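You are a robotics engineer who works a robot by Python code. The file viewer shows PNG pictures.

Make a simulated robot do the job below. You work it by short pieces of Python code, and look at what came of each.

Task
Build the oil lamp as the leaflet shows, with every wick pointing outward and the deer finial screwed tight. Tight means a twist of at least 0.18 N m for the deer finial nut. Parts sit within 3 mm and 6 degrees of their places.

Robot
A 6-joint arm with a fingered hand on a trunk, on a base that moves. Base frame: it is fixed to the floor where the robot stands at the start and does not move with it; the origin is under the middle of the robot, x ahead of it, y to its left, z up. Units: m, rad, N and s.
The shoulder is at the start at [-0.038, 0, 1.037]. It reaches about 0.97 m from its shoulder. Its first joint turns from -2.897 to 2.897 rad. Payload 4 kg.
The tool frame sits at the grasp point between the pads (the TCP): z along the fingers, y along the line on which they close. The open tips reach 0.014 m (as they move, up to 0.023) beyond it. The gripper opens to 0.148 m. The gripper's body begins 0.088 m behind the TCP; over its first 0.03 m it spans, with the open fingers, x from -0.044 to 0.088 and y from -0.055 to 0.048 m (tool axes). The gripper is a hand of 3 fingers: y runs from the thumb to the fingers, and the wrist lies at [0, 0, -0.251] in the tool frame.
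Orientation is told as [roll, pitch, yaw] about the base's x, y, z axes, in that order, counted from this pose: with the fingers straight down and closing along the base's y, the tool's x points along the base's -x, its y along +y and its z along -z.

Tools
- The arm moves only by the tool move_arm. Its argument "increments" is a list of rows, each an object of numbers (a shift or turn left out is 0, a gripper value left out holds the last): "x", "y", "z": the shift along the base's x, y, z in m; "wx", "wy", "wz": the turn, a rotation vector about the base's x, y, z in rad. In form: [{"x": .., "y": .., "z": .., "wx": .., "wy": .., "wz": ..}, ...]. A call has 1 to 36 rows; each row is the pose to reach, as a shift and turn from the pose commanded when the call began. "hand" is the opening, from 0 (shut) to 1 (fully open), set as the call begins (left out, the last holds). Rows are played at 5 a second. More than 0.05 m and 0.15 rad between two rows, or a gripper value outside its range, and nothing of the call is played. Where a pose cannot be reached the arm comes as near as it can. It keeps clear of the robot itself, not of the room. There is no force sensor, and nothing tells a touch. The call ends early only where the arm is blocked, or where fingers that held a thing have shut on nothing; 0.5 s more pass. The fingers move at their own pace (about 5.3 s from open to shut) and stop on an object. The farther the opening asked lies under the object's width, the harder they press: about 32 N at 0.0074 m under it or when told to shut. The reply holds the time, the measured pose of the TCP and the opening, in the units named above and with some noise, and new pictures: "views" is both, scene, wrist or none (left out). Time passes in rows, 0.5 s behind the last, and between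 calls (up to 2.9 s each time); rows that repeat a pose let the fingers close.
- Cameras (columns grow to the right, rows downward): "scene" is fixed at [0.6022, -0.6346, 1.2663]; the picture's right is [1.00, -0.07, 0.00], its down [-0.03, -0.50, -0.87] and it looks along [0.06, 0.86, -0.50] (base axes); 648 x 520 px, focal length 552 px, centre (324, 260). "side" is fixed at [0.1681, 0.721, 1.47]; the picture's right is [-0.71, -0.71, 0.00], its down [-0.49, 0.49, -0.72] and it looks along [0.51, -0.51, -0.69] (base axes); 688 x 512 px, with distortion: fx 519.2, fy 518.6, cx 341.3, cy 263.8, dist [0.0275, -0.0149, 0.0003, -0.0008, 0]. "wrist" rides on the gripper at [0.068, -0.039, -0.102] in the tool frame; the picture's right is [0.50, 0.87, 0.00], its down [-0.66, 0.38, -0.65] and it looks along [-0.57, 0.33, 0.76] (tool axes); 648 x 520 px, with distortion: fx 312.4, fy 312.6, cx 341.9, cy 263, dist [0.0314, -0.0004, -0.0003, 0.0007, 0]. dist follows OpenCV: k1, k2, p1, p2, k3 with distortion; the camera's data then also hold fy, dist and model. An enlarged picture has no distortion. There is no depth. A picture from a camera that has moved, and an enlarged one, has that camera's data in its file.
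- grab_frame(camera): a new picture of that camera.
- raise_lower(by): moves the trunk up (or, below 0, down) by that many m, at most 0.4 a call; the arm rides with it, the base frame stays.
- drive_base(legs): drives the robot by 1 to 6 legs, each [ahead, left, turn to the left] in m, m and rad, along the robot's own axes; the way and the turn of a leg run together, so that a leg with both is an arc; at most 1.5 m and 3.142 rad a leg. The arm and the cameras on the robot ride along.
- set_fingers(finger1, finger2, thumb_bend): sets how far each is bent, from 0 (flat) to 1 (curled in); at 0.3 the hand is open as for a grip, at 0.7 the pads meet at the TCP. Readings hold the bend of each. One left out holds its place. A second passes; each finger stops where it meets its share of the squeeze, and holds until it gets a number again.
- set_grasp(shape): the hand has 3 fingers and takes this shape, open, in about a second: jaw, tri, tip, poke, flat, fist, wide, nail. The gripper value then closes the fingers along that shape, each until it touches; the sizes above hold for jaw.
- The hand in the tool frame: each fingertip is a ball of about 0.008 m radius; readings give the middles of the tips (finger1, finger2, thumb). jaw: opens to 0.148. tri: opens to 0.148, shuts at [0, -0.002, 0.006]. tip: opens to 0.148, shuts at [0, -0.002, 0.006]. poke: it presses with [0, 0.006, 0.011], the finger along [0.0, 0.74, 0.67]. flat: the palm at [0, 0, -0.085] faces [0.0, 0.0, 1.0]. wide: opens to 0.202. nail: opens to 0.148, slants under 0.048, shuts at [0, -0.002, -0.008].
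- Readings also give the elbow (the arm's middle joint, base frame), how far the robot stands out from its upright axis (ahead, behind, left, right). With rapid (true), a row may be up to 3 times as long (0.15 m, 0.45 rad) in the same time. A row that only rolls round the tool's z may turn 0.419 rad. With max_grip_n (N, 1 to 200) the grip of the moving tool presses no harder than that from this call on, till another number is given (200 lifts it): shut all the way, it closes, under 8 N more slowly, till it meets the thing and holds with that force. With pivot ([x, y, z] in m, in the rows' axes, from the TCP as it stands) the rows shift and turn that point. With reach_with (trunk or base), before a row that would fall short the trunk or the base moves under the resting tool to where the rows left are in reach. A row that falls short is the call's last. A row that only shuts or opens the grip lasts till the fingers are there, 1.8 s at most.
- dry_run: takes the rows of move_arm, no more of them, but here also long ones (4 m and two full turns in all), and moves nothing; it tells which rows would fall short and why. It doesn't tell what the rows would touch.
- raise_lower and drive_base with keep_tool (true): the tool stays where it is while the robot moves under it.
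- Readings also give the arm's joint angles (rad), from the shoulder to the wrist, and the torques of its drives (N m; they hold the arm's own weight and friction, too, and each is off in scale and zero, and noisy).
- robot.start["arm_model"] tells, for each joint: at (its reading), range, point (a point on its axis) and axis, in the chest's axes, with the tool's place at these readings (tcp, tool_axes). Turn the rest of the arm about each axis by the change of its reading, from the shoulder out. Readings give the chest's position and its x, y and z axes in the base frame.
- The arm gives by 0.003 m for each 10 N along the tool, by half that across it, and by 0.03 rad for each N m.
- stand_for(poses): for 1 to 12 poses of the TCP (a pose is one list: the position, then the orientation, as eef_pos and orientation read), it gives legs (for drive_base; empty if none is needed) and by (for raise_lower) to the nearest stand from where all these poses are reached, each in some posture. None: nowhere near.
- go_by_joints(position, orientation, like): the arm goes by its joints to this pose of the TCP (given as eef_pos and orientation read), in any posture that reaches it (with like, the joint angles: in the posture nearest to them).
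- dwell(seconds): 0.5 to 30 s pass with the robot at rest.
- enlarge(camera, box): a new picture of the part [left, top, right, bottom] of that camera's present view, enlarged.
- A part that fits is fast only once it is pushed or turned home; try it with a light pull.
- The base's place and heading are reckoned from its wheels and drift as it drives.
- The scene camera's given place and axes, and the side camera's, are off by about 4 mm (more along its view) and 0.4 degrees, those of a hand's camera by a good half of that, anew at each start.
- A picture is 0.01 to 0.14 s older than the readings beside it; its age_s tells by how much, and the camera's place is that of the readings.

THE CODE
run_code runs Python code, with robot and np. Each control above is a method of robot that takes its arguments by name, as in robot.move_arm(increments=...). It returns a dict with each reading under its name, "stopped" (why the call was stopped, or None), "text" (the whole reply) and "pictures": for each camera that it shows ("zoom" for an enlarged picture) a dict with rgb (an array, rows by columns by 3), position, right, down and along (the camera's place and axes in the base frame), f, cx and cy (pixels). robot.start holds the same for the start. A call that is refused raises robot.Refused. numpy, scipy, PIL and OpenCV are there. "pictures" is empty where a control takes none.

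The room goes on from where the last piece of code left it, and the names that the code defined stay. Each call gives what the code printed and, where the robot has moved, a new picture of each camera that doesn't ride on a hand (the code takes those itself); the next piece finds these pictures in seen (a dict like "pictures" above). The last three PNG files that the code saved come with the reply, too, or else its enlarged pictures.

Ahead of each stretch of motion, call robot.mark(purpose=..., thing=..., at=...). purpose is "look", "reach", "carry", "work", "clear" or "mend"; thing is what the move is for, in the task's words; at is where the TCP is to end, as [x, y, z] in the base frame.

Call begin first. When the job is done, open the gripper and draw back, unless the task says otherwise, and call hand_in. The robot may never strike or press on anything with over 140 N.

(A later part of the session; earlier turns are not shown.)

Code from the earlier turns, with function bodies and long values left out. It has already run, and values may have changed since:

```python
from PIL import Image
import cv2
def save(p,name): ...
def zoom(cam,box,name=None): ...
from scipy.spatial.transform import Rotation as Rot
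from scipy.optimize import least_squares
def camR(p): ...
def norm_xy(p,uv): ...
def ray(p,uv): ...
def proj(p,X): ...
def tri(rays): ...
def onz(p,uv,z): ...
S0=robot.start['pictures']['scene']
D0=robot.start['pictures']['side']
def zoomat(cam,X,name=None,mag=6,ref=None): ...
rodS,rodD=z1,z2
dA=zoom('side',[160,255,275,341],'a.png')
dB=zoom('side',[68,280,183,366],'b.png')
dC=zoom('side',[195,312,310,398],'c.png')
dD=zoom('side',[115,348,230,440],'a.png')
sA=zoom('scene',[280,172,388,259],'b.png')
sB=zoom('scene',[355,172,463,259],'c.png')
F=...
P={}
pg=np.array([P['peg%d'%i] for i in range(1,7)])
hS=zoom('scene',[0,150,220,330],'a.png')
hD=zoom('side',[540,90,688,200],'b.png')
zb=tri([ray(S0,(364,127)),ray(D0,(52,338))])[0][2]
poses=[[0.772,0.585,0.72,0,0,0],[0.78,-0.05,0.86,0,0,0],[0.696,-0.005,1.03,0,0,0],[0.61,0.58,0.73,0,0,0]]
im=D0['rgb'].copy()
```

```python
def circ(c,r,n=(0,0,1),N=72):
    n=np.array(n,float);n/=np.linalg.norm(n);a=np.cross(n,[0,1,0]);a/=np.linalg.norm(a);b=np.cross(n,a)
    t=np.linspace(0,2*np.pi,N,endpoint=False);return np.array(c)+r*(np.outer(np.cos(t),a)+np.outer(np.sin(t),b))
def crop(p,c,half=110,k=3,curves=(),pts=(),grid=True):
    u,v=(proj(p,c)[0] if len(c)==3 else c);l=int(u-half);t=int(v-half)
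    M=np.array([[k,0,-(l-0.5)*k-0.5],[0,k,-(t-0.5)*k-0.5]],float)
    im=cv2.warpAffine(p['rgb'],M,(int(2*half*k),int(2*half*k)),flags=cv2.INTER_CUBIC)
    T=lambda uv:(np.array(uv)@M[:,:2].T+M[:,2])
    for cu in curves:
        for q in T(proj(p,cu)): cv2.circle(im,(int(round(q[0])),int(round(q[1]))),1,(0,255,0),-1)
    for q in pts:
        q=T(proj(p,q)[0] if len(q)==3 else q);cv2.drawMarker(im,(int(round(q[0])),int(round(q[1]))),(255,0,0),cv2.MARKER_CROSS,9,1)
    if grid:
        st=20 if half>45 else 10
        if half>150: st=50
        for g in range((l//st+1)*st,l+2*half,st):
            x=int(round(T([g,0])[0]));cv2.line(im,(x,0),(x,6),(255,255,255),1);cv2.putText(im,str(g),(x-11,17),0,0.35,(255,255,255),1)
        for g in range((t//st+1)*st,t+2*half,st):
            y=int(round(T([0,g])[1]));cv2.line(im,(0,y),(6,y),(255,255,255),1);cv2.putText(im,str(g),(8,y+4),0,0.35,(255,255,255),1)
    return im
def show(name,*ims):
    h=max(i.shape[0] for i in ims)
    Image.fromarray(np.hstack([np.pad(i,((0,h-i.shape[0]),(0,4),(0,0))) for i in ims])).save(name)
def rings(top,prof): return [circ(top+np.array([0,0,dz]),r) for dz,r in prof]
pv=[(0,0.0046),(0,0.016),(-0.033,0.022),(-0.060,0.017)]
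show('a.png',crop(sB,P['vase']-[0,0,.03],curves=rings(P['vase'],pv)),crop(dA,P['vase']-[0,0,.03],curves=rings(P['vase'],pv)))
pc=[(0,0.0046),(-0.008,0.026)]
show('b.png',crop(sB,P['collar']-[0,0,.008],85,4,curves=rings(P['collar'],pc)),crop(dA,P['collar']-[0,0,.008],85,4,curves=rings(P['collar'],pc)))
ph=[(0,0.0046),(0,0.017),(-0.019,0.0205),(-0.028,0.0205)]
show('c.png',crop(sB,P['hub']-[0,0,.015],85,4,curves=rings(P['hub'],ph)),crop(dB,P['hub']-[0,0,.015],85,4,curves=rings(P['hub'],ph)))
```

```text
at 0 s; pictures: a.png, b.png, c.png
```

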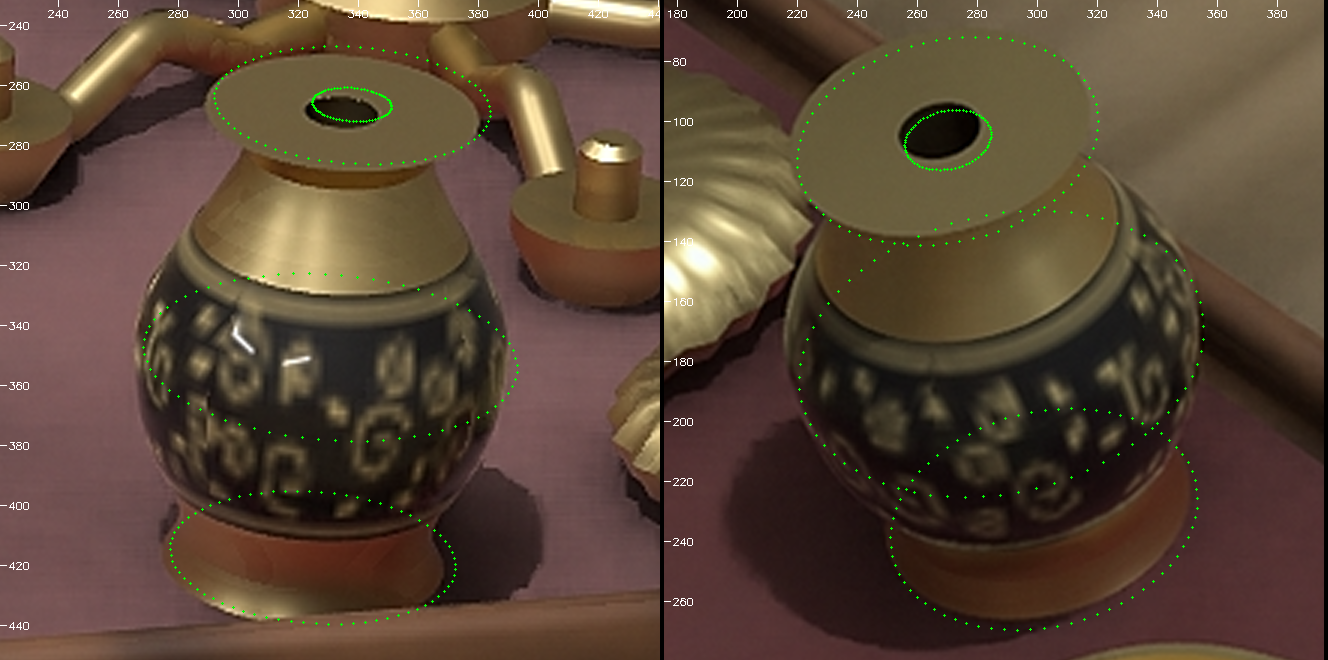

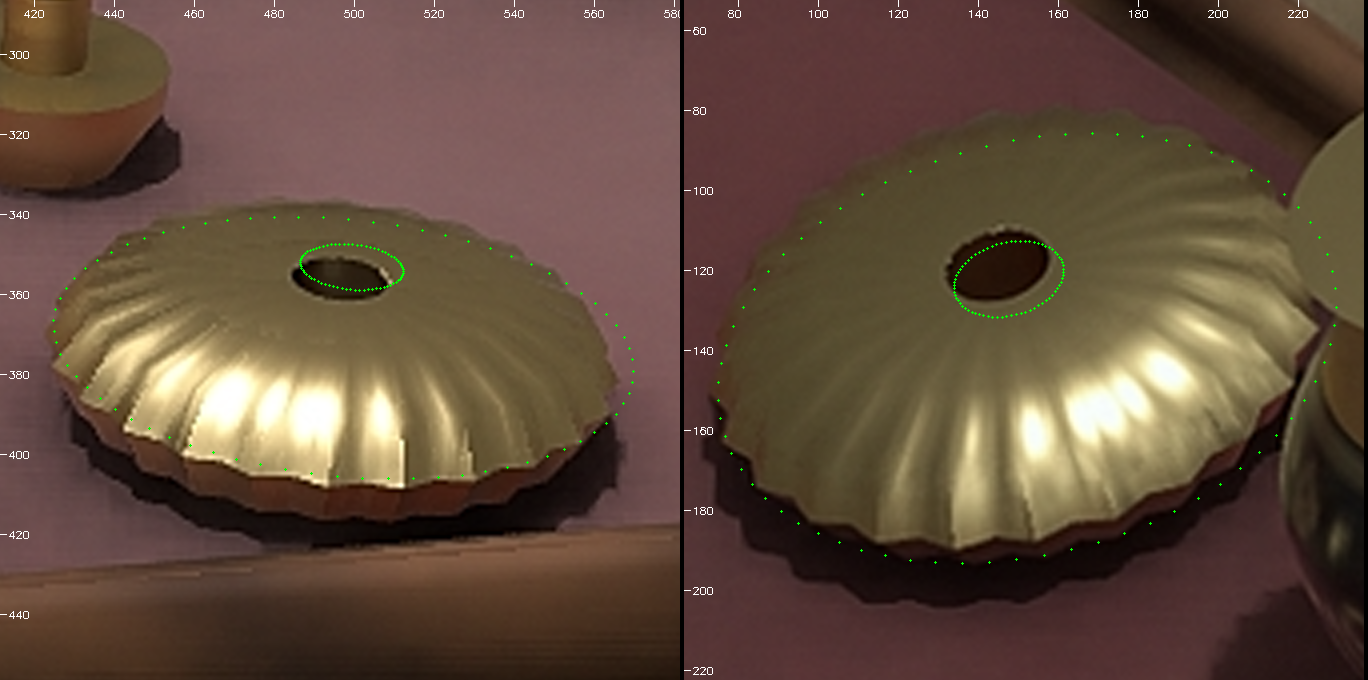

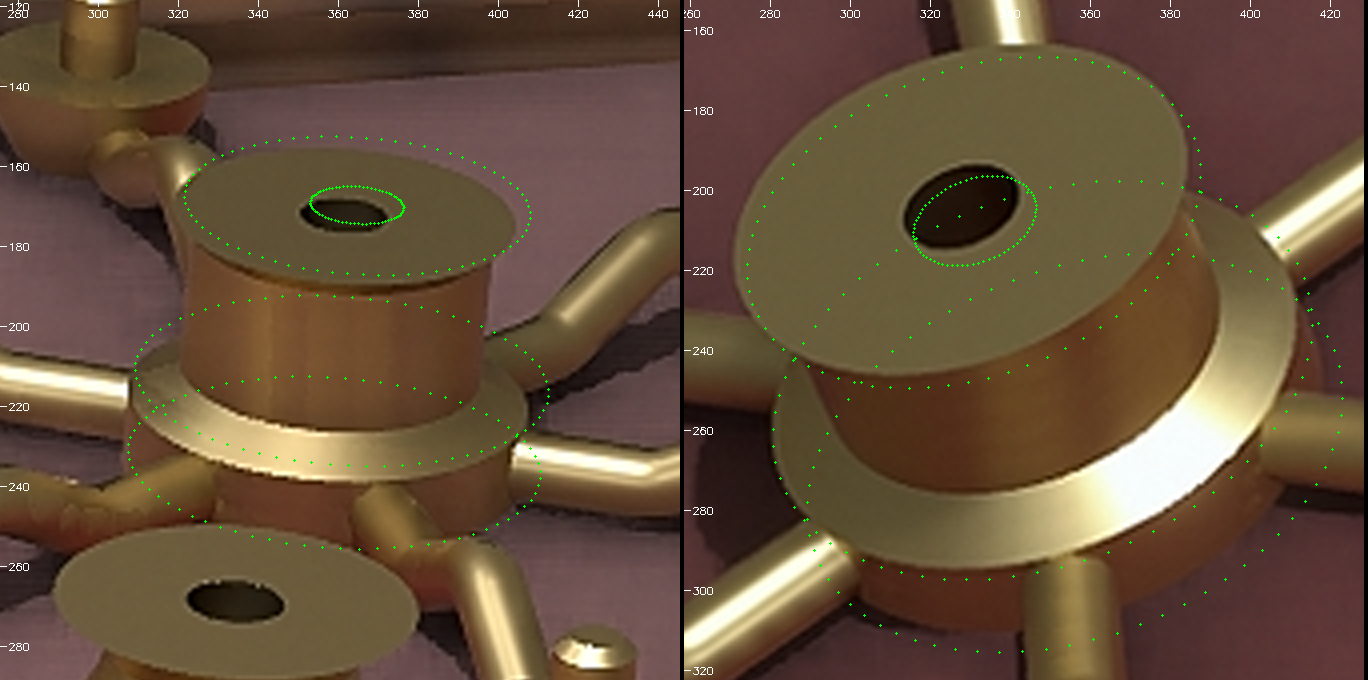

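```python
bS=zoomat('scene',[0.6955,-0.005,0.73]);bD=zoomat('side',[0.6955,-0.005,0.73])
show('a.png',crop(bS,[0.6955,-0.005,0.734],90,3),crop(bD,[0.6955,-0.005,0.734],90,3))
show('b.png',crop(rodS,P['rodtop']-[0,0,.005],45,6),crop(rodD,P['rodtop']-[0,0,.005],45,6))
def darkc(p,uv,h=22,thr=None,dbg=False):
    g=cv2.GaussianBlur(p['rgb'].astype(np.float32).mean(2),(0,0),0.7);u,v=int(round(uv[0])),int(round(uv[1]))
    k=4;s=cv2.resize(g[v-h:v+h+1,u-h:u+h+1],None,fx=k,fy=k,interpolation=cv2.INTER_LINEAR)
    c0=g[v-1:v+2,u-1:u+2].mean()
    if thr is None: thr=0.5*(c0+np.median(s))
    n,lab=cv2.connectedComponents((s<thr).astype(np.uint8));m=(lab==lab[h*k+k//2,h*k+k//2]).astype(np.uint8)
    cs,_=cv2.findContours(m,cv2.RETR_EXTERNAL,cv2.CHAIN_APPROX_NONE);e=cv2.fitEllipse(max(cs,key=len))
    c=(np.array(e[0])+0.5)/k-0.5+[u-h,v-h]
    if dbg: print('  dark',uv,c,np.array(e[1])/k)
    return c
for k in ['vase','collar','hub','slim','cap']:
    F[k]=tuple((p,darkc(p,uv,dbg=True)) for p,uv in F[k])
```

```text
dark (335, 269) [334.335  269.0054] [ 9.9907 24.4129]
  dark (267.5, 103) [267.4525 103.1835] [17.8609 27.1615]
  dark (496.5, 356) [496.3954 356.3025] [10.3137 23.936 ]
  dark (145, 119) [145.0148 119.0567] [16.5801 26.0293]
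  dark (362, 172.5) [361.4356 172.4235] [ 8.1515 22.1352]
  dark (328, 204) [327.9263 204.2844] [19.1922 29.8109]
  dark (91, 184.5) [ 90.4696 184.1469] [ 9.0137 23.675 ]
  dark (375.5, 293.5) [375.2363 293.5102] [25.613  32.3106]
  dark (242.5, 305) [242.03   305.4184] [ 9.0923 21.436 ]
  dark (248, 316.5) [247.7482 316.6133] [23.0104 29.4733]
at 0 s; pictures: a.png, b.png
```

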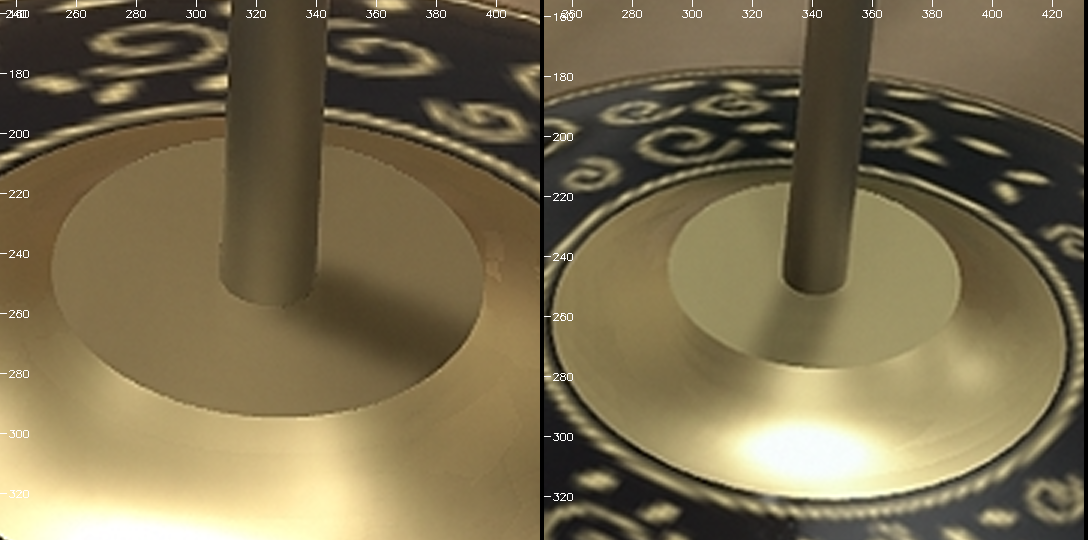

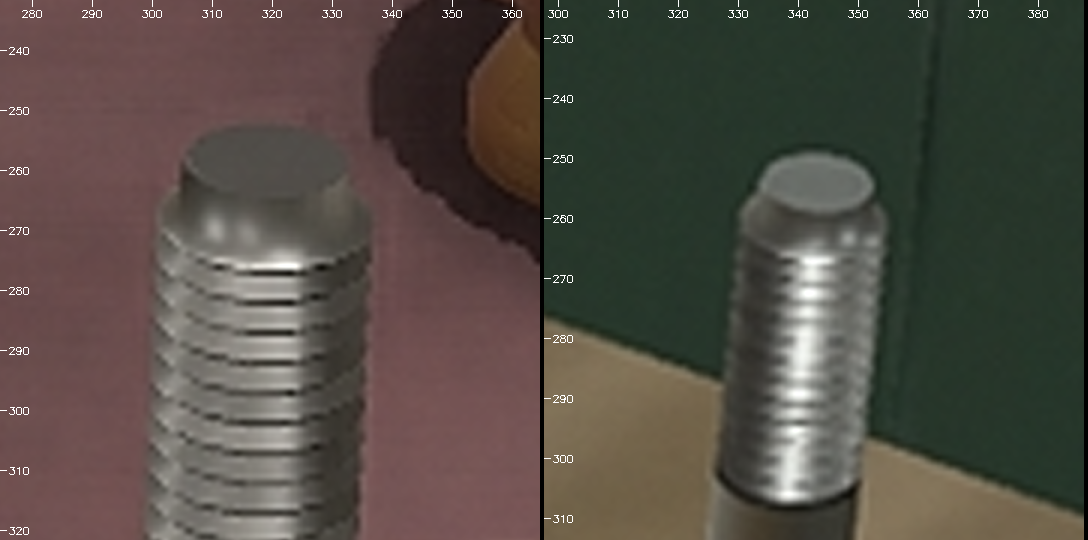

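```python
F['rodtop']=((rodS,(318.8,258.4)),(rodD,(343.1,254.0)))
F['seat']=((bS,(324.3,247.3)),(bD,(341,246.3)))
CAL={'scene':np.zeros(6),'side':np.zeros(6)}
NOM={'scene':(np.array(S0['position']),camR(S0)),'side':(np.array(D0['position']),camR(D0))}
def which(p):
    for c in NOM:
        if np.linalg.norm(np.array(p['position'])-NOM[c][0])<0.05: return c
def fix(p,cal=None):
    c=which(p);x=(cal or CAL)[c];q=dict(p);R=NOM[c][1]@Rot.from_rotvec(x[3:]).as_matrix().T
    q['position']=NOM[c][0]+x[:3];q['right'],q['down'],q['along']=R;return q
def T2(a,b,cal=None): return tri([ray(fix(a[0],cal),a[1]),ray(fix(b[0],cal),b[1])])
def static_res(cal):
    res=[];Q={}
    for k,(a,b) in F.items():
        X,_=T2(a,b,cal);Q[k]=X;s=2.0 if k.startswith('wick') else (1.0 if k.startswith('peg') else 0.4)
        for p,uv in (a,b): res+=list((proj(fix(p,cal),X)[0]-uv)/s)
    z=np.array([Q['peg%d'%i][2] for i in range(1,7)]);res+=list((z-z.mean())/0.0004)
    z=np.array([Q[k][2] for k in Q if k.startswith('wick')]);res+=list((z-z.mean())/0.0006)
    res+=list((Q['rodtop']-Q['seat'])[:2]/0.00015)
    return res,Q
def f(x):
    cal={'scene':x[:6],'side':x[6:]};res,Q=static_res(cal)
    for c in cal: res+=list(cal[c][:3]/0.003)+list(cal[c][3:]/0.005)
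    return np.array(res)
s=least_squares(f,np.zeros(12),x_scale=0.003,diff_step=None);CAL={'scene':s.x[:6],'side':s.x[6:]};print(CAL,s.cost)
_,P=static_res(CAL)
for k in P: print(k,P[k],round(T2(*F[k])[1][0]*2000,2))
ps=[(0,0.0135),(-0.042,0.0142),(-0.071,0.0145)]
show('a.png',crop(fix(sA),P['slim']-[0,0,.035],120,3,curves=rings(P['slim'],ps)),crop(fix(dC),P['slim']-[0,0,.035],120,3,curves=rings(P['slim'],ps)))
pc=[(0,0.0275),(-0.004,0.0275),(-0.016,0.013)]
show('b.png',crop(fix(sA),P['cap']-[0,0,.008],100,3,curves=rings(P['cap'],pc)),crop(fix(dC),P['cap']-[0,0,.008],100,3,curves=rings(P['cap'],pc)))
P['deer']=T2((sA,(465,172)),(dD,(183,140)))[0];print(P['deer'],T2((sA,(460,42)),(dD,(120,39))),T2((sA,(478,42)),(dD,(133,46))),T2((sA,(477,93)),(dD,(208,20))))
pd=[(0,0.015),(-0.003,0.0165),(-0.016,0.0165)]
show('c.png',crop(fix(sA),P['deer']+[0,0,.015],110,3,curves=rings(P['deer'],pd)),crop(fix(dD),P['deer']+[0,0,.015],110,3,curves=rings(P['deer'],pd)))
```

```text
{'scene': array([-0.0003, -0.0002,  0.001 ,  0.0034, -0.0016, -0.0005]), 'side': array([ 0.0003,  0.0002, -0.001 ,  0.0036, -0.0018,  0.0018])} 4.9444980687599855
rodtop [0.6967 0.0012 0.9358] 0.01
vase [0.8547 0.4083 0.7685] 0.08
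collar [0.9209 0.4226 0.7247] 0.09
hub [0.8996 0.5628 0.7368] 0.05
slim [0.6121 0.4698 0.7806] 0.04
cap [0.6678 0.4806 0.7249] 0.08
peg1 [0.907  0.4812 0.7283] 0.26
peg2 [0.9738 0.5286 0.7281] 0.25
peg3 [0.9663 0.61   0.7282] 0.41
peg4 [0.8921 0.6435 0.7276] 0.49
peg5 [0.8254 0.5961 0.7284] 0.28
peg6 [0.833  0.5151 0.7282] 0.41
wickA [0.6374 0.3803 0.7398] 0.51
wickB [0.6798 0.4048 0.7397] 0.31
wickC [0.7759 0.4075 0.7397] 0.19
wickE [0.7148 0.5706 0.7398] 0.59
wickF [0.646  0.599  0.7403] 0.35
seat [0.6967 0.0012 0.7332] 0.04
[0.7665 0.6003 0.7246] (array([0.7642, 0.6043, 0.7805]), [0.001814560405891253, 0.0018145604058912386]) (array([0.7678, 0.6026, 0.7778]), [0.0028922076298307036, 0.0028922076298309395]) (array([0.7668, 0.5799, 0.7668]), [0.0005254723352842158, 0.0005254723352840991])
at 0 s; pictures: a.png, b.png, c.png
```

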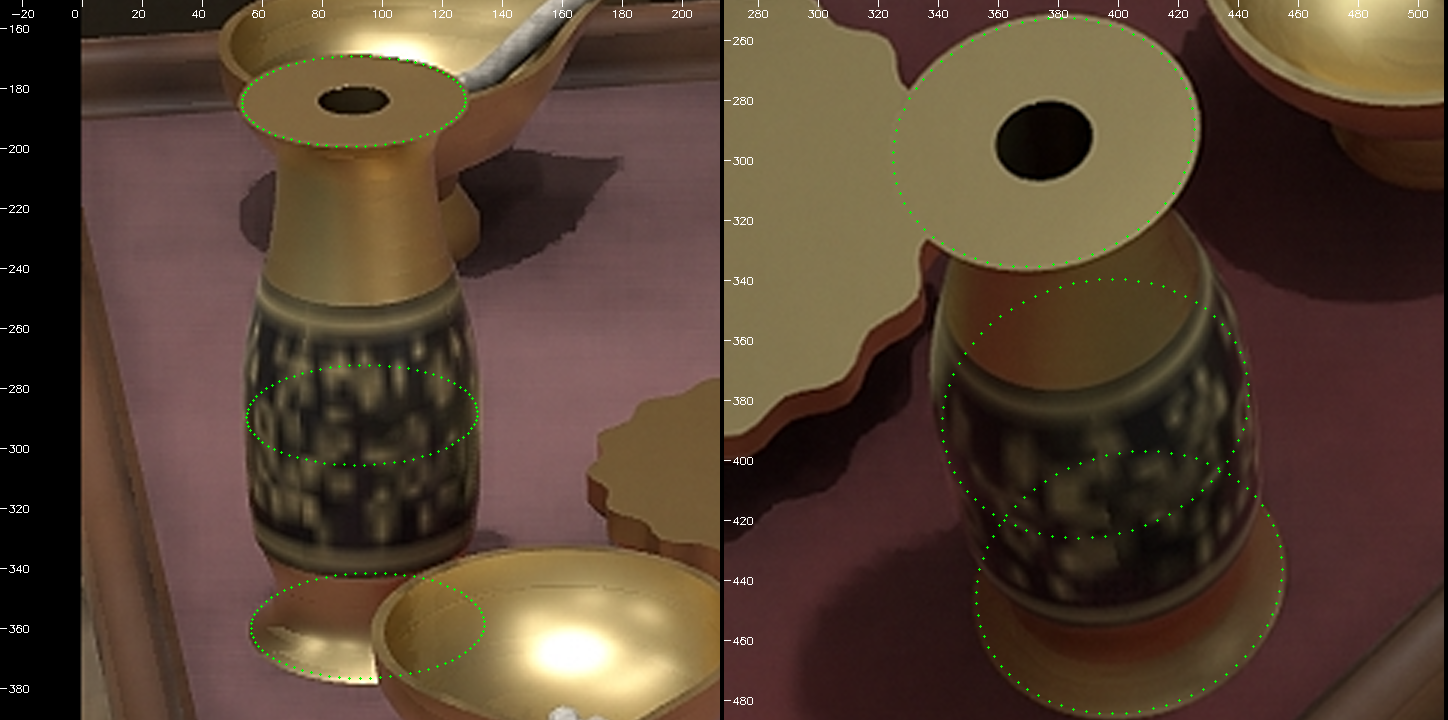

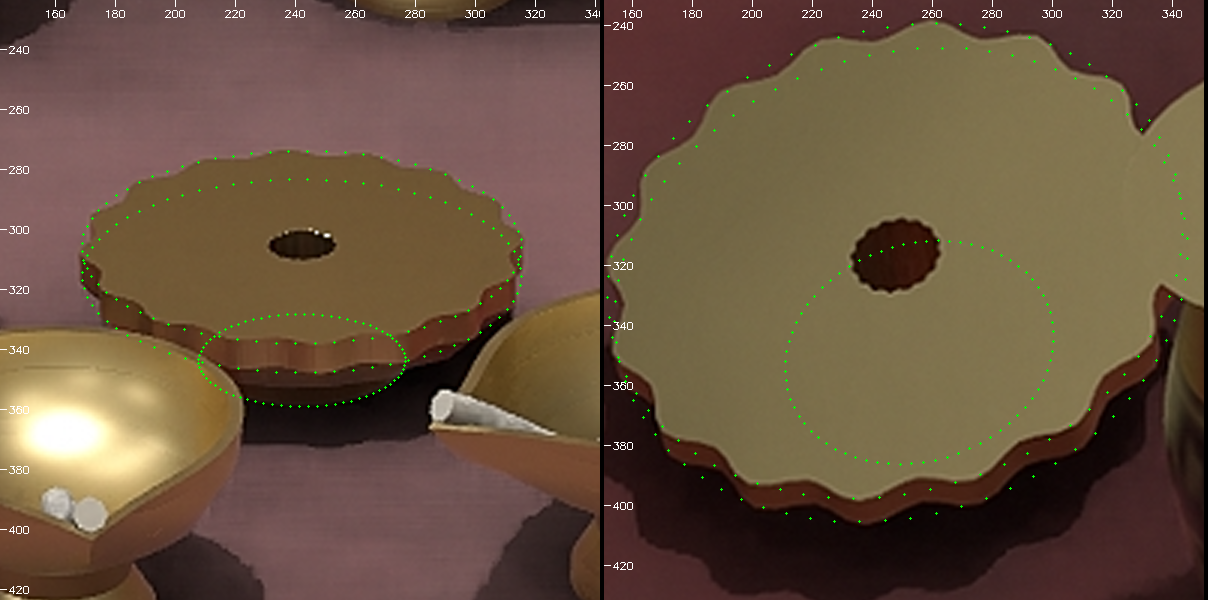

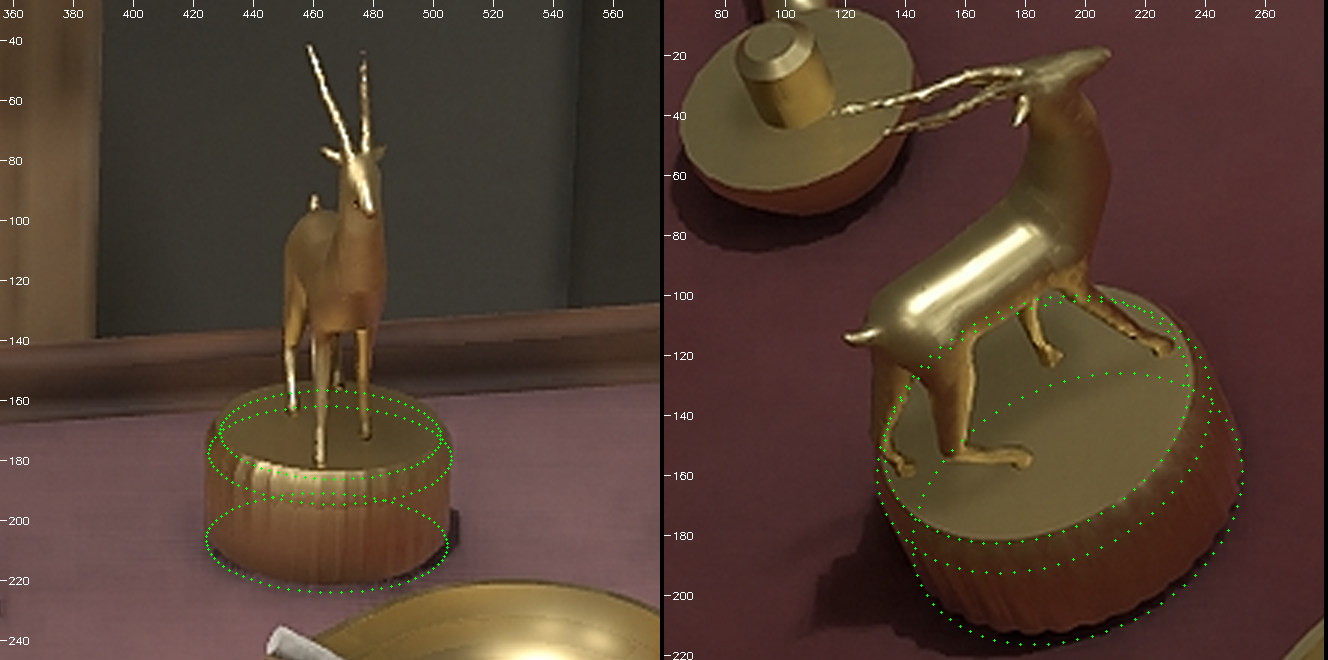

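```python
for i in range(4):
    r=robot.grab_frame(camera='wrist');p=r['pictures']['wrist'];print(list(r.keys()),p['position'],p['along'])
W0=p
R0=np.diag([-1.,1,-1])
def ori2R(o): return Rot.from_euler('xyz',o).as_matrix()@R0
def R2ori(R): return Rot.from_matrix(R@R0.T).as_euler('xyz')
print(robot.start['eef_pos'],robot.start['orientation'],robot.start['joint angles'])
d=robot.dry_run(increments=[{'x':0.01}]);print(d)
show('a.png',crop(W0,(100,180),90,3),crop(W0,(585,180),90,3))
w=zoom('wrist',[260,260,390,450],'b.png');print({k:v for k,v in w.items() if k!='rgb'})
zoom('scene',[0,0,260,210],'c.png')
```

```text
['stopped', 'text', 'taken', 'pictures'] [ 0.3062 -0.1703  1.0893] [ 0.5662  0.3252 -0.7574]
['stopped', 'text', 'taken', 'pictures'] [ 0.3062 -0.1703  1.0893] [ 0.5662  0.3252 -0.7574]
['stopped', 'text', 'taken', 'pictures'] [ 0.3062 -0.1703  1.0893] [ 0.5662  0.3252 -0.7574]
['stopped', 'text', 'taken', 'pictures'] [ 0.3062 -0.1703  1.0893] [ 0.5662  0.3252 -0.7574]
[0.3744, -0.1316, 0.9887] [0.0, 0.001, 0.0] [0.344, 0.051, 0.0, 1.916, 0.073, 1.002, -1.948]
{'stopped': None, 'text': 'every row is in reach\nfingertips at the last pose, as now bent (base frame): [[0.313, -0.09, 0.982], [0.455, -0.09, 0.982], [0.384, -0.213, 0.982]]', 'every row is in reach': '', 'fingertips at the last pose, as now bent (base frame)': [[0.313, -0.09, 0.982], [0.455, -0.09, 0.982], [0.384, -0.213, 0.982]], 'pictures': {}}
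{'position': array([ 0.3062, -0.1703,  1.0893]), 'right': array([-0.4994,  0.8663, -0.0013]), 'down': array([0.6557, 0.3791, 0.6529]), 'along': array([ 0.5662,  0.3252, -0.7574]), 'f': 863.7, 'cx': 370.6, 'cy': 8.3, 'age_s': 0.049}
at 0 s; pictures: scene, side, a.png, b.png, c.png
```

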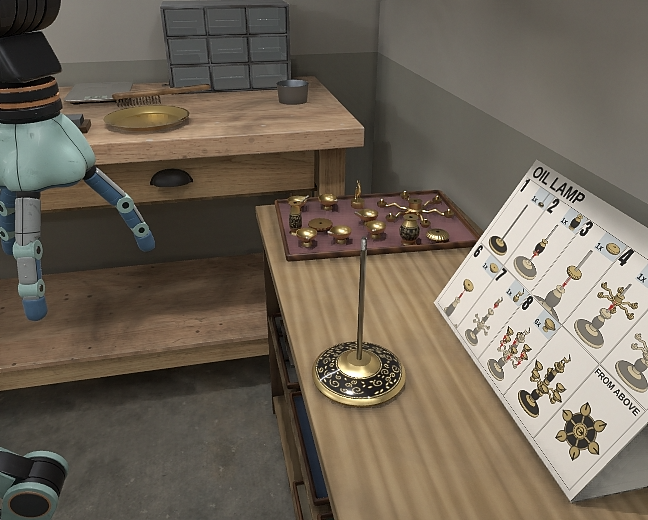

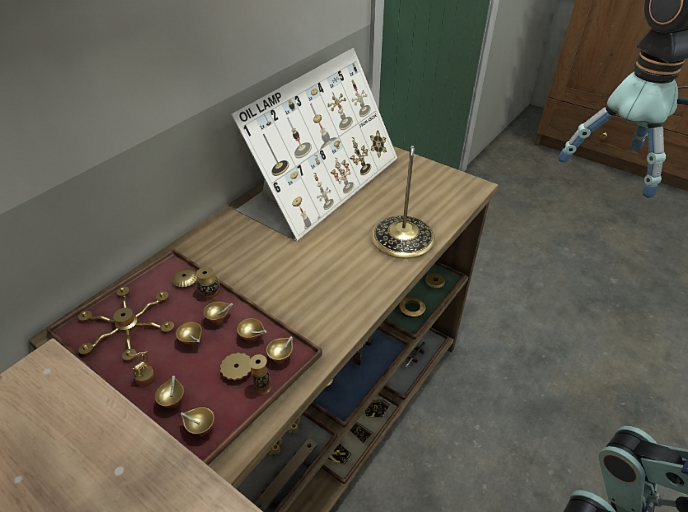

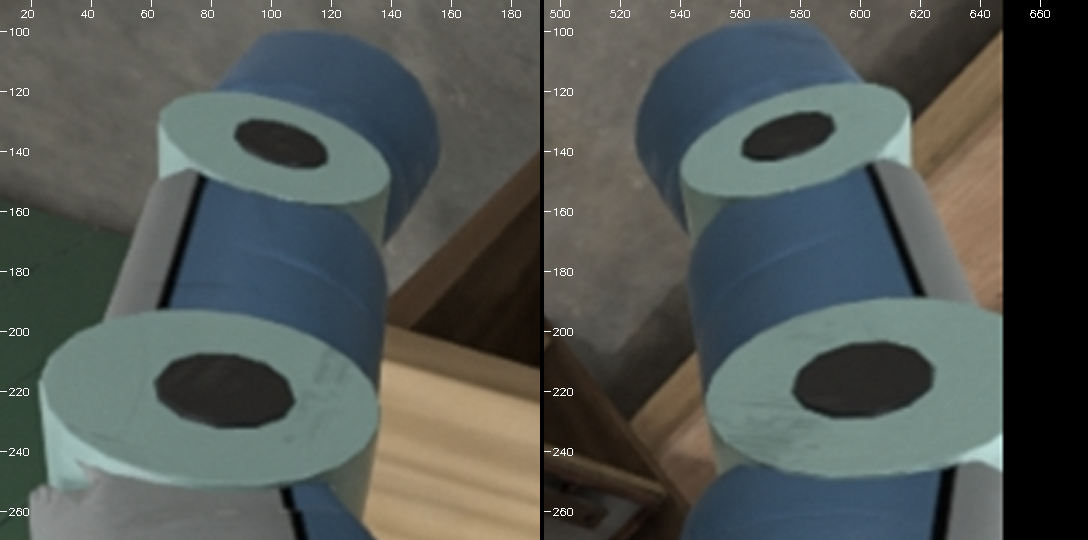

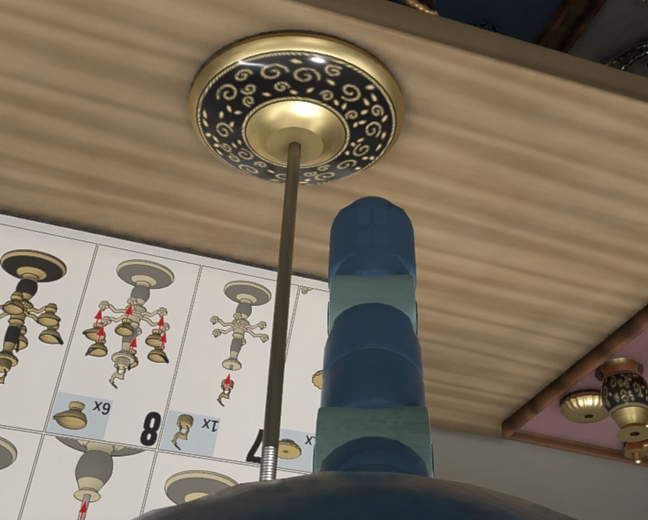

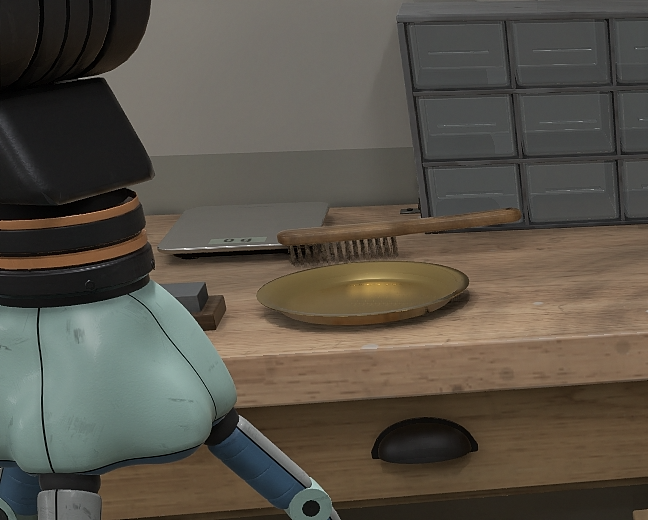

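```python
ALPHA={'f1':np.radians(30),'f2':np.radians(150),'th':np.radians(-90)}
def disc_tool(g,fn,j,s):
    a=ALPHA[fn];r,z,w=g[3*j:3*j+3]
    return np.array([r*np.cos(a)-s*w*np.sin(a),r*np.sin(a)+s*w*np.cos(a),z])
p0=np.array(robot.start['eef_pos']);Rs=ori2R(robot.start['orientation'])
WC_p=Rs.T@(np.array(W0['position'])-p0);WC_R=camR(W0)@Rs;print(WC_p,WC_R)
obs0=[(hS,'f2',0,1,(363,160)),(hS,'f2',1,1,(408,232)),(hS,'th',0,-1,(111,290)),(hS,'th',1,-1,(119,398)),
(hD,'f2',0,-1,(209,201)),(hD,'f2',1,-1,(147,275)),(hD,'f1',0,1,(515,317)),(hD,'f1',1,1,(501,417))]
obs0=[(p,a,b,c,darkc(p,uv,h=19,dbg=True)) for p,a,b,c,uv in obs0]
wobs0=[('th',0,1,(84,220)),('th',1,1,(103,137)),('f1',0,-1,(601,216)),('f1',1,-1,(576,135))]
wobs0=[(a,b,c,darkc(W0,uv,h=28,thr=85,dbg=True)) for a,b,c,uv in wobs0]
def f(x):
    g=x[:6];res=[]
    for p,fn,j,s,uv in obs0: res+=list(proj(fix(p),p0+x[6:9]+Rs@disc_tool(g,fn,j,s))[0]-uv)
    res.append(x[8]*1e3)
    return res
s=least_squares(f,[.06,-.04,.01,.075,-.01,.01,0,0,0]);print(s.x,s.fun);G0=s.x[:6]
for fn,j,sd,uv in wobs0: print(proj(W0,p0+Rs@disc_tool(G0,fn,j,sd)),uv)
tp=p0+s.x[6:9]
cv=[circ(tp+[0,0,z],r) for z,r in [(0.088,0.03),(0.10,0.048),(0.136,0.032)]]
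tips=[tp+Rs@np.array(t) for t in robot.start['fingertips']]
def ball(p,c,r=0.008): return circ(c,r,n=np.array(c)-p['position'],N=36)
show('a.png',crop(fix(hS),(260,260),260,1.5,curves=cv+[ball(hS,t) for t in tips]),crop(fix(hD),(370,250),290,1.35,curves=cv+[ball(hD,t) for t in tips]))
AM=robot.start['arm_model']
JI=[0,1,3,4,5,6]
def fk_chest(q,allp=False):
    R=np.eye(3);t=np.zeros(3);pts=[]
    for i in JI:
        ax=np.array(AM['axis'][i]);ax=ax/np.linalg.norm(ax);pt=np.array(AM['point'][i]);pts.append(R@pt+t)
        Ri=Rot.from_rotvec(ax*(q[i]-AM['at'][i])).as_matrix()
        t=t+R@(pt-Ri@pt);R=R@Ri
    TA=np.array(AM['tool_axes']).T
    if allp: return R@np.array(AM['tcp'])+t,R@TA,pts
    return R@np.array(AM['tcp'])+t,R@TA
def chest(r): 
    C=np.array(r['chest axes']).T;U,S_,Vt=np.linalg.svd(C);return np.array(r['chest position']),U@Vt
cp,cR=chest(robot.start);a,b=fk_chest(robot.start['joint angles']);print(cp+cR@a,R2ori(cR@b))
```

```text
[ 0.0683 -0.0387 -0.1005] [[ 0.4994  0.8663  0.0019]
 [-0.6551  0.3791 -0.6536]
 [-0.5669  0.3252  0.7568]]
  dark (363, 160) [362.5025 159.3582] [18.708  20.5934]
  dark (408, 232) [408.5305 231.3027] [15.8082 18.1642]
  dark (111, 290) [111.0042 288.9474] [11.3099 23.7694]
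  dark (119, 398) [119.4187 399.0599] [10.2391 21.6536]
  dark (209, 201) [208.8011 200.8209] [17.5974 22.7658]
  dark (147, 275) [146.9208 274.9068] [15.4127 19.9928]
  dark (515, 317) [514.4349 317.2632] [17.6126 21.7857]
  dark (501, 417) [500.5028 417.4225] [15.6164 19.5524]
  dark (84, 220) [ 84.5953 219.8985] [24.7126 46.6641]
  dark (103, 137) [103.419  137.5672] [13.9243 32.6256]
  dark (601, 216) [600.9088 216.3388] [24.9324 47.2669]
  dark (576, 135) [575.8089 135.0661] [13.5328 32.4864]
[ 0.0659 -0.0465  0.0083  0.0773 -0.0145  0.0073 -0.002   0.0021  0.    ] [ 0.4435  0.8442  0.1099  0.845  -0.4256 -0.5509  0.0197 -0.7956 -0.1428  0.097  -0.232   0.196  -0.0974 -0.3608  0.5304  0.0172  0.    ]
[[ 84.3856 232.4389]] [ 84.5953 219.8985]
[[108.9412 149.7499]] [103.419  137.5672]
[[595.9087 232.6797]] [600.9088 216.3388]
[[572.8085 149.6078]] [575.8089 135.0661]
[ 0.3745 -0.1329  0.9869] [-0.0004 -0.0002 -0.0008]
at 0 s; pictures: a.png
```

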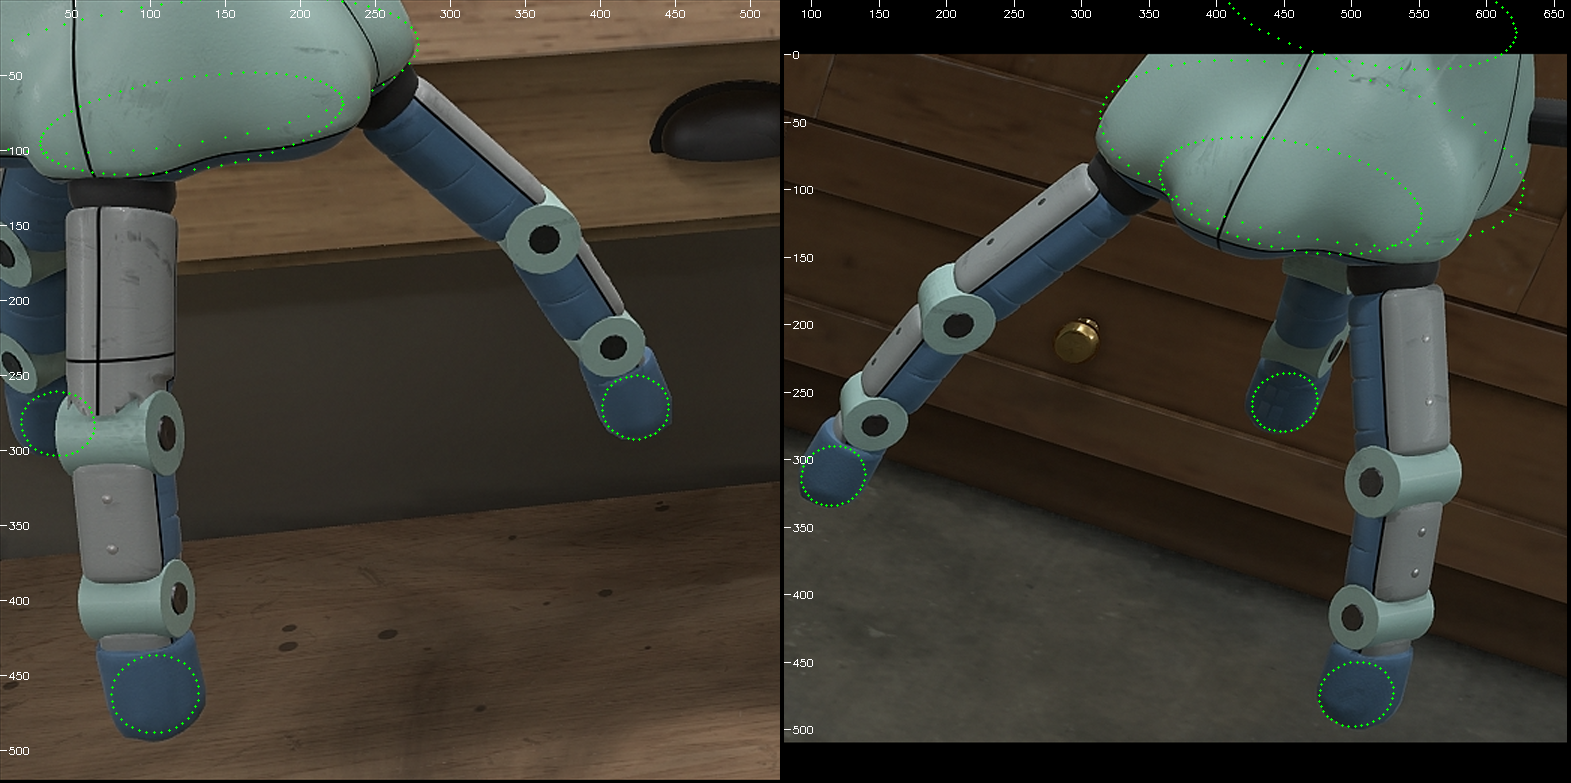

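```python
def handR(az,tilt=0.0):
    # tool +y (gap of fingers 1,2) points to azimuth az (deg); wrist leans away from az by tilt (deg)
    return Rot.from_euler('z',np.radians(az-90)).as_matrix()@Rot.from_euler('x',np.radians(tilt)).as_matrix()@R0
LO=np.array([AM['range'][i][0] for i in JI]);HI=np.array([AM['range'][i][1] for i in JI])
def q7(x): return np.insert(x,2,0)
def ik(pos,R,cp,cR,q0=None):
    pl=cR.T@(np.array(pos)-cp);Rl=cR.T@R
    def f(x):
        a,b=fk_chest(q7(x));return np.r_[(a-pl)*3,Rot.from_matrix(b@Rl.T).as_rotvec()]
    if q0 is None:
        a=np.arctan2(pl[1],pl[0]);ya=np.arctan2(Rl[1,1],Rl[0,1]);q0=[-a,0.4,1.4,0,1.0,(a-ya+np.pi)%(2*np.pi)-np.pi]
    s=least_squares(f,q0);return s.x,np.abs(s.fun).max()
def stand(x,y,h):
    Rz=Rot.from_euler('z',h).as_matrix();return np.array([x,y,0])+Rz@cp,Rz@cR
print(handR(0,30))
keys={'vase':([.85,.406,.745],handR(20,30)),'collar':([.905,.417,.73],handR(20,10)),'hub':([.885,.555,.74],handR(35,24)),'deer':([.767,.601,.73],handR(30)),
'slim':([.612,.47,.77],handR(30)),'lampT_hi':([.695,0,.985],handR(-10,30)),'lampT_lo':([.695,0,.77],handR(-10,30)),'lampV':([.697,0,1.02],handR(-10)),'cupnear':([.62,0.03,.86],handR(0)),'cupfar':([.77,-.04,.86],handR(0))}
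for st in [(0.29,0.19,0.16),(0.27,0.20,0.16)]:
    c1,c2=stand(*st);print(st)
    for k,(p_,R_) in keys.items(): print('  ',k,*ik(p_,R_,c1,c2))
```

```text
[[-0.     0.866  0.5  ]
 [ 1.     0.     0.   ]
 [ 0.     0.5   -0.866]]
(0.29, 0.19, 0.16)
   vase [-0.1976  0.6943  1.7643  1.0012 -0.04   -1.0142] 2.1470864679188323e-14
   collar [-0.1843  0.9464  1.1148 -0.0478  0.7254  0.0223] 1.63202784619898e-14
   hub [-0.3583  0.9223  1.2147 -0.0466  0.4156 -0.0731] 6.931496200681052e-14
   deer [-0.5228  1.0014  1.0285 -0.1122  0.9548  0.2168] 1.745270594710746e-13
   slim [-0.5191  0.5065  1.9792 -0.1894  0.5033  0.3146] 7.577272143066693e-14
   lampT_hi [ 0.6929 -0.0484  2.2055  0.7133  0.4281 -0.9151] 4.197234674023744e-12
   lampT_lo [ 0.6229  0.4733  2.3144 -0.6554 -0.3871  0.4277] 1.8441239540486992e-10
   lampV [ 0.6114  0.1551  1.6939  0.1157  1.1439 -0.3169] 4.6629367034256575e-14
   cupnear [ 0.5827  0.2075  2.17    0.1751  0.6172 -0.5581] 3.0808688933348094e-15
   cupfar [ 0.5892  0.5441  1.5513  0.1306  0.8967 -0.5032] 8.720107969040214e-13
(0.27, 0.2, 0.16)
   vase [-0.1671  0.7175  1.7029 -0.7129  0.0214  0.6762] 1.0454345722443747e-11
   collar [-0.1601  0.9932  1.0104 -0.0329  0.782  -0.0128] 1.9051427102567686e-13
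   hub [-0.3296  0.9541  1.1397 -0.0065  0.4582 -0.1337] 1.3988810110276972e-14
   deer [-0.4926  1.0303  0.9598 -0.1037  0.9914  0.1789] 1.3382628338831637e-12
   slim [-0.4757  0.518   1.9439 -0.1689  0.5219  0.252 ] 1.1823875212257917e-14
   lampT_hi [ 0.6891  0.0039  2.1376  0.6881  0.4381 -0.8851] 2.058954220115042e-12
   lampT_lo [ 0.6234  0.4958  2.2429 -0.7378 -0.3495  0.5155] 6.359912596565209e-13
   lampV [ 0.6123  0.2123  1.6094  0.1145  1.1711 -0.3145] 4.829470157119431e-15
   cupnear [ 0.5854  0.2501  2.0958  0.1683  0.6486 -0.5521] 4.996003610813204e-16
   cupfar [ 0.5909  0.5972  1.4494  0.1262  0.9455 -0.4972] 3.277378368693462e-13
at 0 s; pictures: none, as the robot has not moved
```

```python
c1,c2=stand(0.29,0.20,0.16)
for az in (45,60,75,90):
    print(az)
    keys={'vase':([.853,.406,.745],handR(az,30)),'collar':([.915,.41,.73],handR(az,10)),'hub':([.895,.55,.74],handR(az,22)),
    'lampT_hi':([.695,0,.985],handR(az-20,30)),'lampT_mid':([.695,0,.88],handR(az-20,30)),'lampT_lo':([.695,0,.77],handR(az-20,30))}
    for k,(p_,R_) in keys.items(): print('  ',k,*ik(p_,R_,c1,c2))
```

```text
45
   vase [-0.0778  0.7137  1.7075  1.2662  0.2636 -1.7495] 2.809098786915598e-11
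   collar [-0.127   0.9712  1.0567  0.0862  0.7797 -0.559 ] 5.1958437552457326e-14
   hub [-0.3071  0.9475  1.1395  0.1366  0.5189 -0.4397] 1.881849043988371e-13
   lampT_hi [ 0.8697  0.0976  2.0396  0.8699  0.8429 -1.7078] 4.996003610813204e-16
   lampT_mid [ 0.8329  0.2896  2.1354  1.1398  0.6628 -2.0416] 1.0585481321798492e-15
   lampT_lo [ 0.7968  0.5514  2.1411  1.5313  0.5793 -2.4828] 2.1233799754001347e-09
60
   vase [-0.0317  0.7484  1.6203  1.0584  0.4418 -1.8007] 2.4980018054066022e-15
   collar [-0.1132  0.9921  1.0102  0.1369  0.8361 -0.8629] 2.071676163950542e-13
   hub [-0.2736  0.9775  1.0694  0.2972  0.6233 -0.8422] 3.0310691837922185e-12
   lampT_hi [ 0.8927  0.1716  1.9374  0.8138  1.0034 -1.9019] 2.8415783121846928e-11
   lampT_mid [ 0.8579  0.3498  2.0306  0.9899  0.8125 -2.1504] 1.0036106840248127e-11
   lampT_lo [ 0.8236  0.5933  2.0361  1.2512  0.6844 -2.4672] 1.3612427958165364e-11
75
   vase [-0.0005  0.7986  1.4991  0.8907  0.6268 -1.8783] 7.610578833805448e-13
   collar [-0.1028  1.0223  0.9442  0.1677  0.9113 -1.1463] 1.4095391520640987e-12
   hub [-0.247   1.0307  0.9501  0.3697  0.7759 -1.1501] 5.774380973377902e-12
   lampT_hi [ 0.894   0.2473  1.8228  0.739   1.1516 -2.0703] 1.582067810090848e-14
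   lampT_mid [ 0.8616  0.4122  1.9145  0.853   0.9526 -2.2601] 4.4757307386660393e-10
   lampT_lo [ 0.8294  0.6389  1.9198  1.0246  0.798  -2.488 ] 1.2787793045224115e-09
90
   vase [ 0.0149  0.8634  1.3477  0.7497  0.8177 -1.9701] 5.318895752659129e-11
   collar [-0.0965  1.0616  0.8587  0.1799  1.0012 -1.4108] 1.9342527579624402e-11
   hub [-0.229   1.1146  0.7669  0.3837  0.9678 -1.3901] 6.986015099741394e-10
   lampT_hi [ 0.8776  0.3207  1.7025  0.6554  1.2877 -2.2272] 1.3322676295501878e-14
   lampT_mid [ 0.8477  0.4737  1.7939  0.7275  1.083  -2.3742] 6.718137474056491e-14
   lampT_lo [ 0.8179  0.686   1.7991  0.8389  0.9138 -2.5392] 2.701519008496689e-09
at 0 s; pictures: none, as the robot has not moved
```

```python
th=0.16;tg=np.array([0.29,0.20]);v=Rot.from_euler('z',-th/2).as_matrix()[:2,:2]@tg/(np.sin(th/2)/(th/2));print(v)
robot.mark(purpose='reach',thing='lower vase of the oil lamp',at=[0.681,0.130,0.989])
r=robot.drive_base(legs=[[float(v[0]),float(v[1]),th]]);print(r['text']);last=r
W1=robot.grab_frame(camera='wrist')['pictures']['wrist'];save(W1,'a.png')
```

```text
[0.3054 0.1764]
time_s: 2.6
eef_pos: [0.6821, 0.1402, 0.9892]
orientation: [0.0, 0.0, 0.165]
gripper_width: 0.1482
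shape: jaw
bend: [0.3, 0.3, 0.3]
fingertips: [[0.071, 0.0413, 0.0066], [-0.071, 0.0407, 0.0063], [0.0008, -0.082, 0.0057]]
joint angles: [0.344, 0.051, 0.0, 1.916, 0.073, 1.002, -1.948]
joint torques: [-0.28, -11.24, 0.77, -6.33, -0.15, 0.0, 0.02]
elbow: [0.377, 0.2033, 1.3941]
trunk travel left (down, up): [-0.188, 0.129]
robot x, y, heading: [0.2942, 0.2063, 0.163]
stands out: [0.457, 0.311, 0.331, 0.26]
chest position: [0.2264, 0.1963, 1.043]
chest axes: [[0.9695, 0.1627, -0.1834], [-0.1655, 0.9862, -0.0001], [0.1808, 0.0304, 0.983]]
at 3 s; pictures: scene, side, a.png
```

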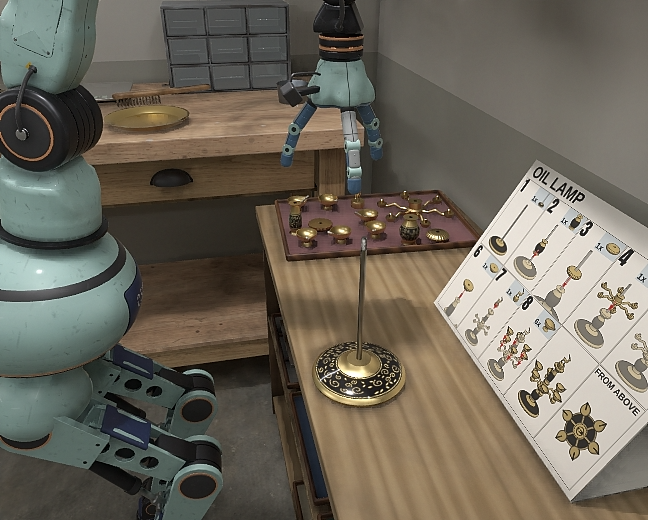

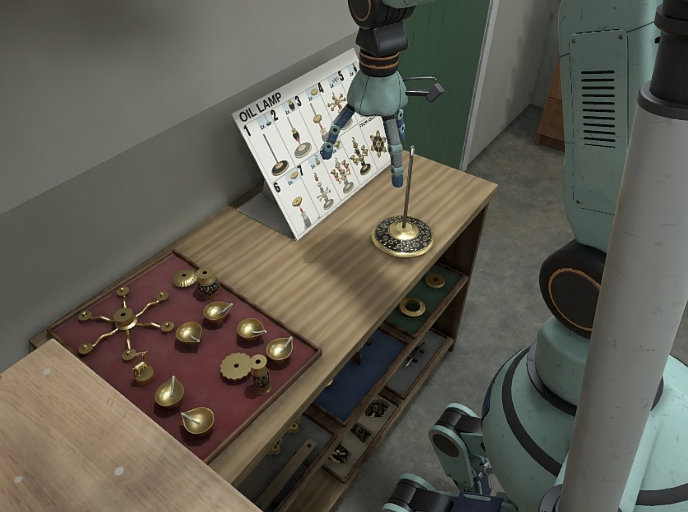

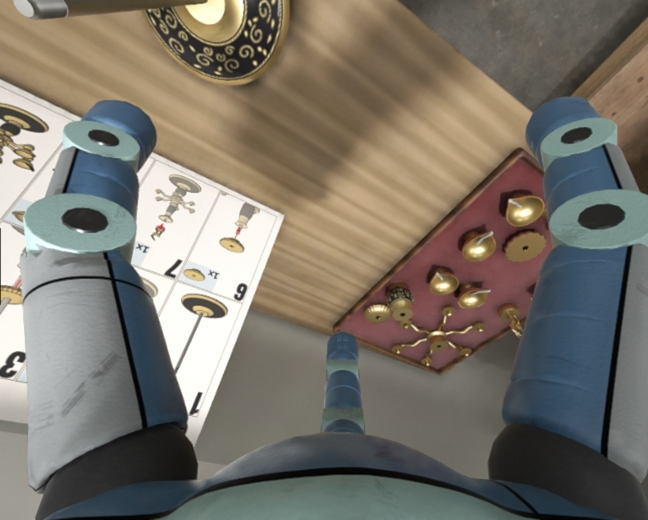

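```python
def pose(r): return np.array(r['eef_pos']),ori2R(r['orientation'])
def fkpose(r):
    c1,c2=chest(r);a,b=fk_chest(r['joint angles']);return c1+c2@a,c2@b
p1,R1=pose(last);print(fkpose(last)[0],R2ori(fkpose(last)[1]))
print(R1.T@(np.array(W1['position'])-p1),camR(W1)@R1)
h1S=zoomat('scene',p1+[0,0,.025],mag=5.5);h1D=zoomat('side',p1+[0,0,.025])
allD=[(fn,j,s) for fn in ALPHA for j in (0,1) for s in (1,-1)]
def facing(p,pos,R,fn,s):
    a=ALPHA[fn];n=R@np.array([-np.sin(a),np.cos(a),0])*s;v=np.array(p['position'])-pos;return n@v/np.linalg.norm(v)
for nm,p in (('a.png',h1S),('b.png',h1D)):
    pts=[]
    for fn,j,s in allD:
        X=p1+R1@disc_tool(G0,fn,j,s)
        if facing(p,X,R1,fn,s)>0.15: print(nm,fn,j,s,proj(fix(p),X)[0]);pts.append(X)
    show(nm,crop(fix(p),(335,335),335,1,pts=pts,grid=False)[:520])
w1a=zoom('wrist',[0,0,108,87]);w1b=zoom('wrist',[360,275,495,383]);w1c=zoom('wrist',[455,190,563,277])
show('c.png',w1a['rgb'][:260,:330],w1b['rgb'],w1c['rgb'])
```

```text
[0.6832 0.1393 0.9884] [-0.0005  0.0001  0.1655]
[ 0.0673 -0.0392 -0.0997] [[ 0.501   0.8655  0.0001]
 [-0.6544  0.3789 -0.6543]
 [-0.5663  0.3278  0.7562]]
a.png f1 0 -1 [ 75.7749 178.5767]
a.png f1 1 -1 [ 39.6187 290.6188]
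a.png f2 0 1 [516.9357 149.4908]
a.png f2 1 1 [535.6716 254.2748]
a.png th 0 1 [361.8081 270.9191]
a.png th 1 1 [375.1152 412.318 ]
b.png f1 0 1 [444.7182 297.8312]
b.png f1 1 1 [461.7093 423.1966]
b.png f2 0 -1 [118.6657 179.9634]
b.png f2 1 -1 [ 80.9278 278.3201]
b.png th 0 1 [509.2001  89.406 ]
b.png th 1 1 [518.7807 172.7273]
at 3 s; pictures: a.png, b.png, c.png
```

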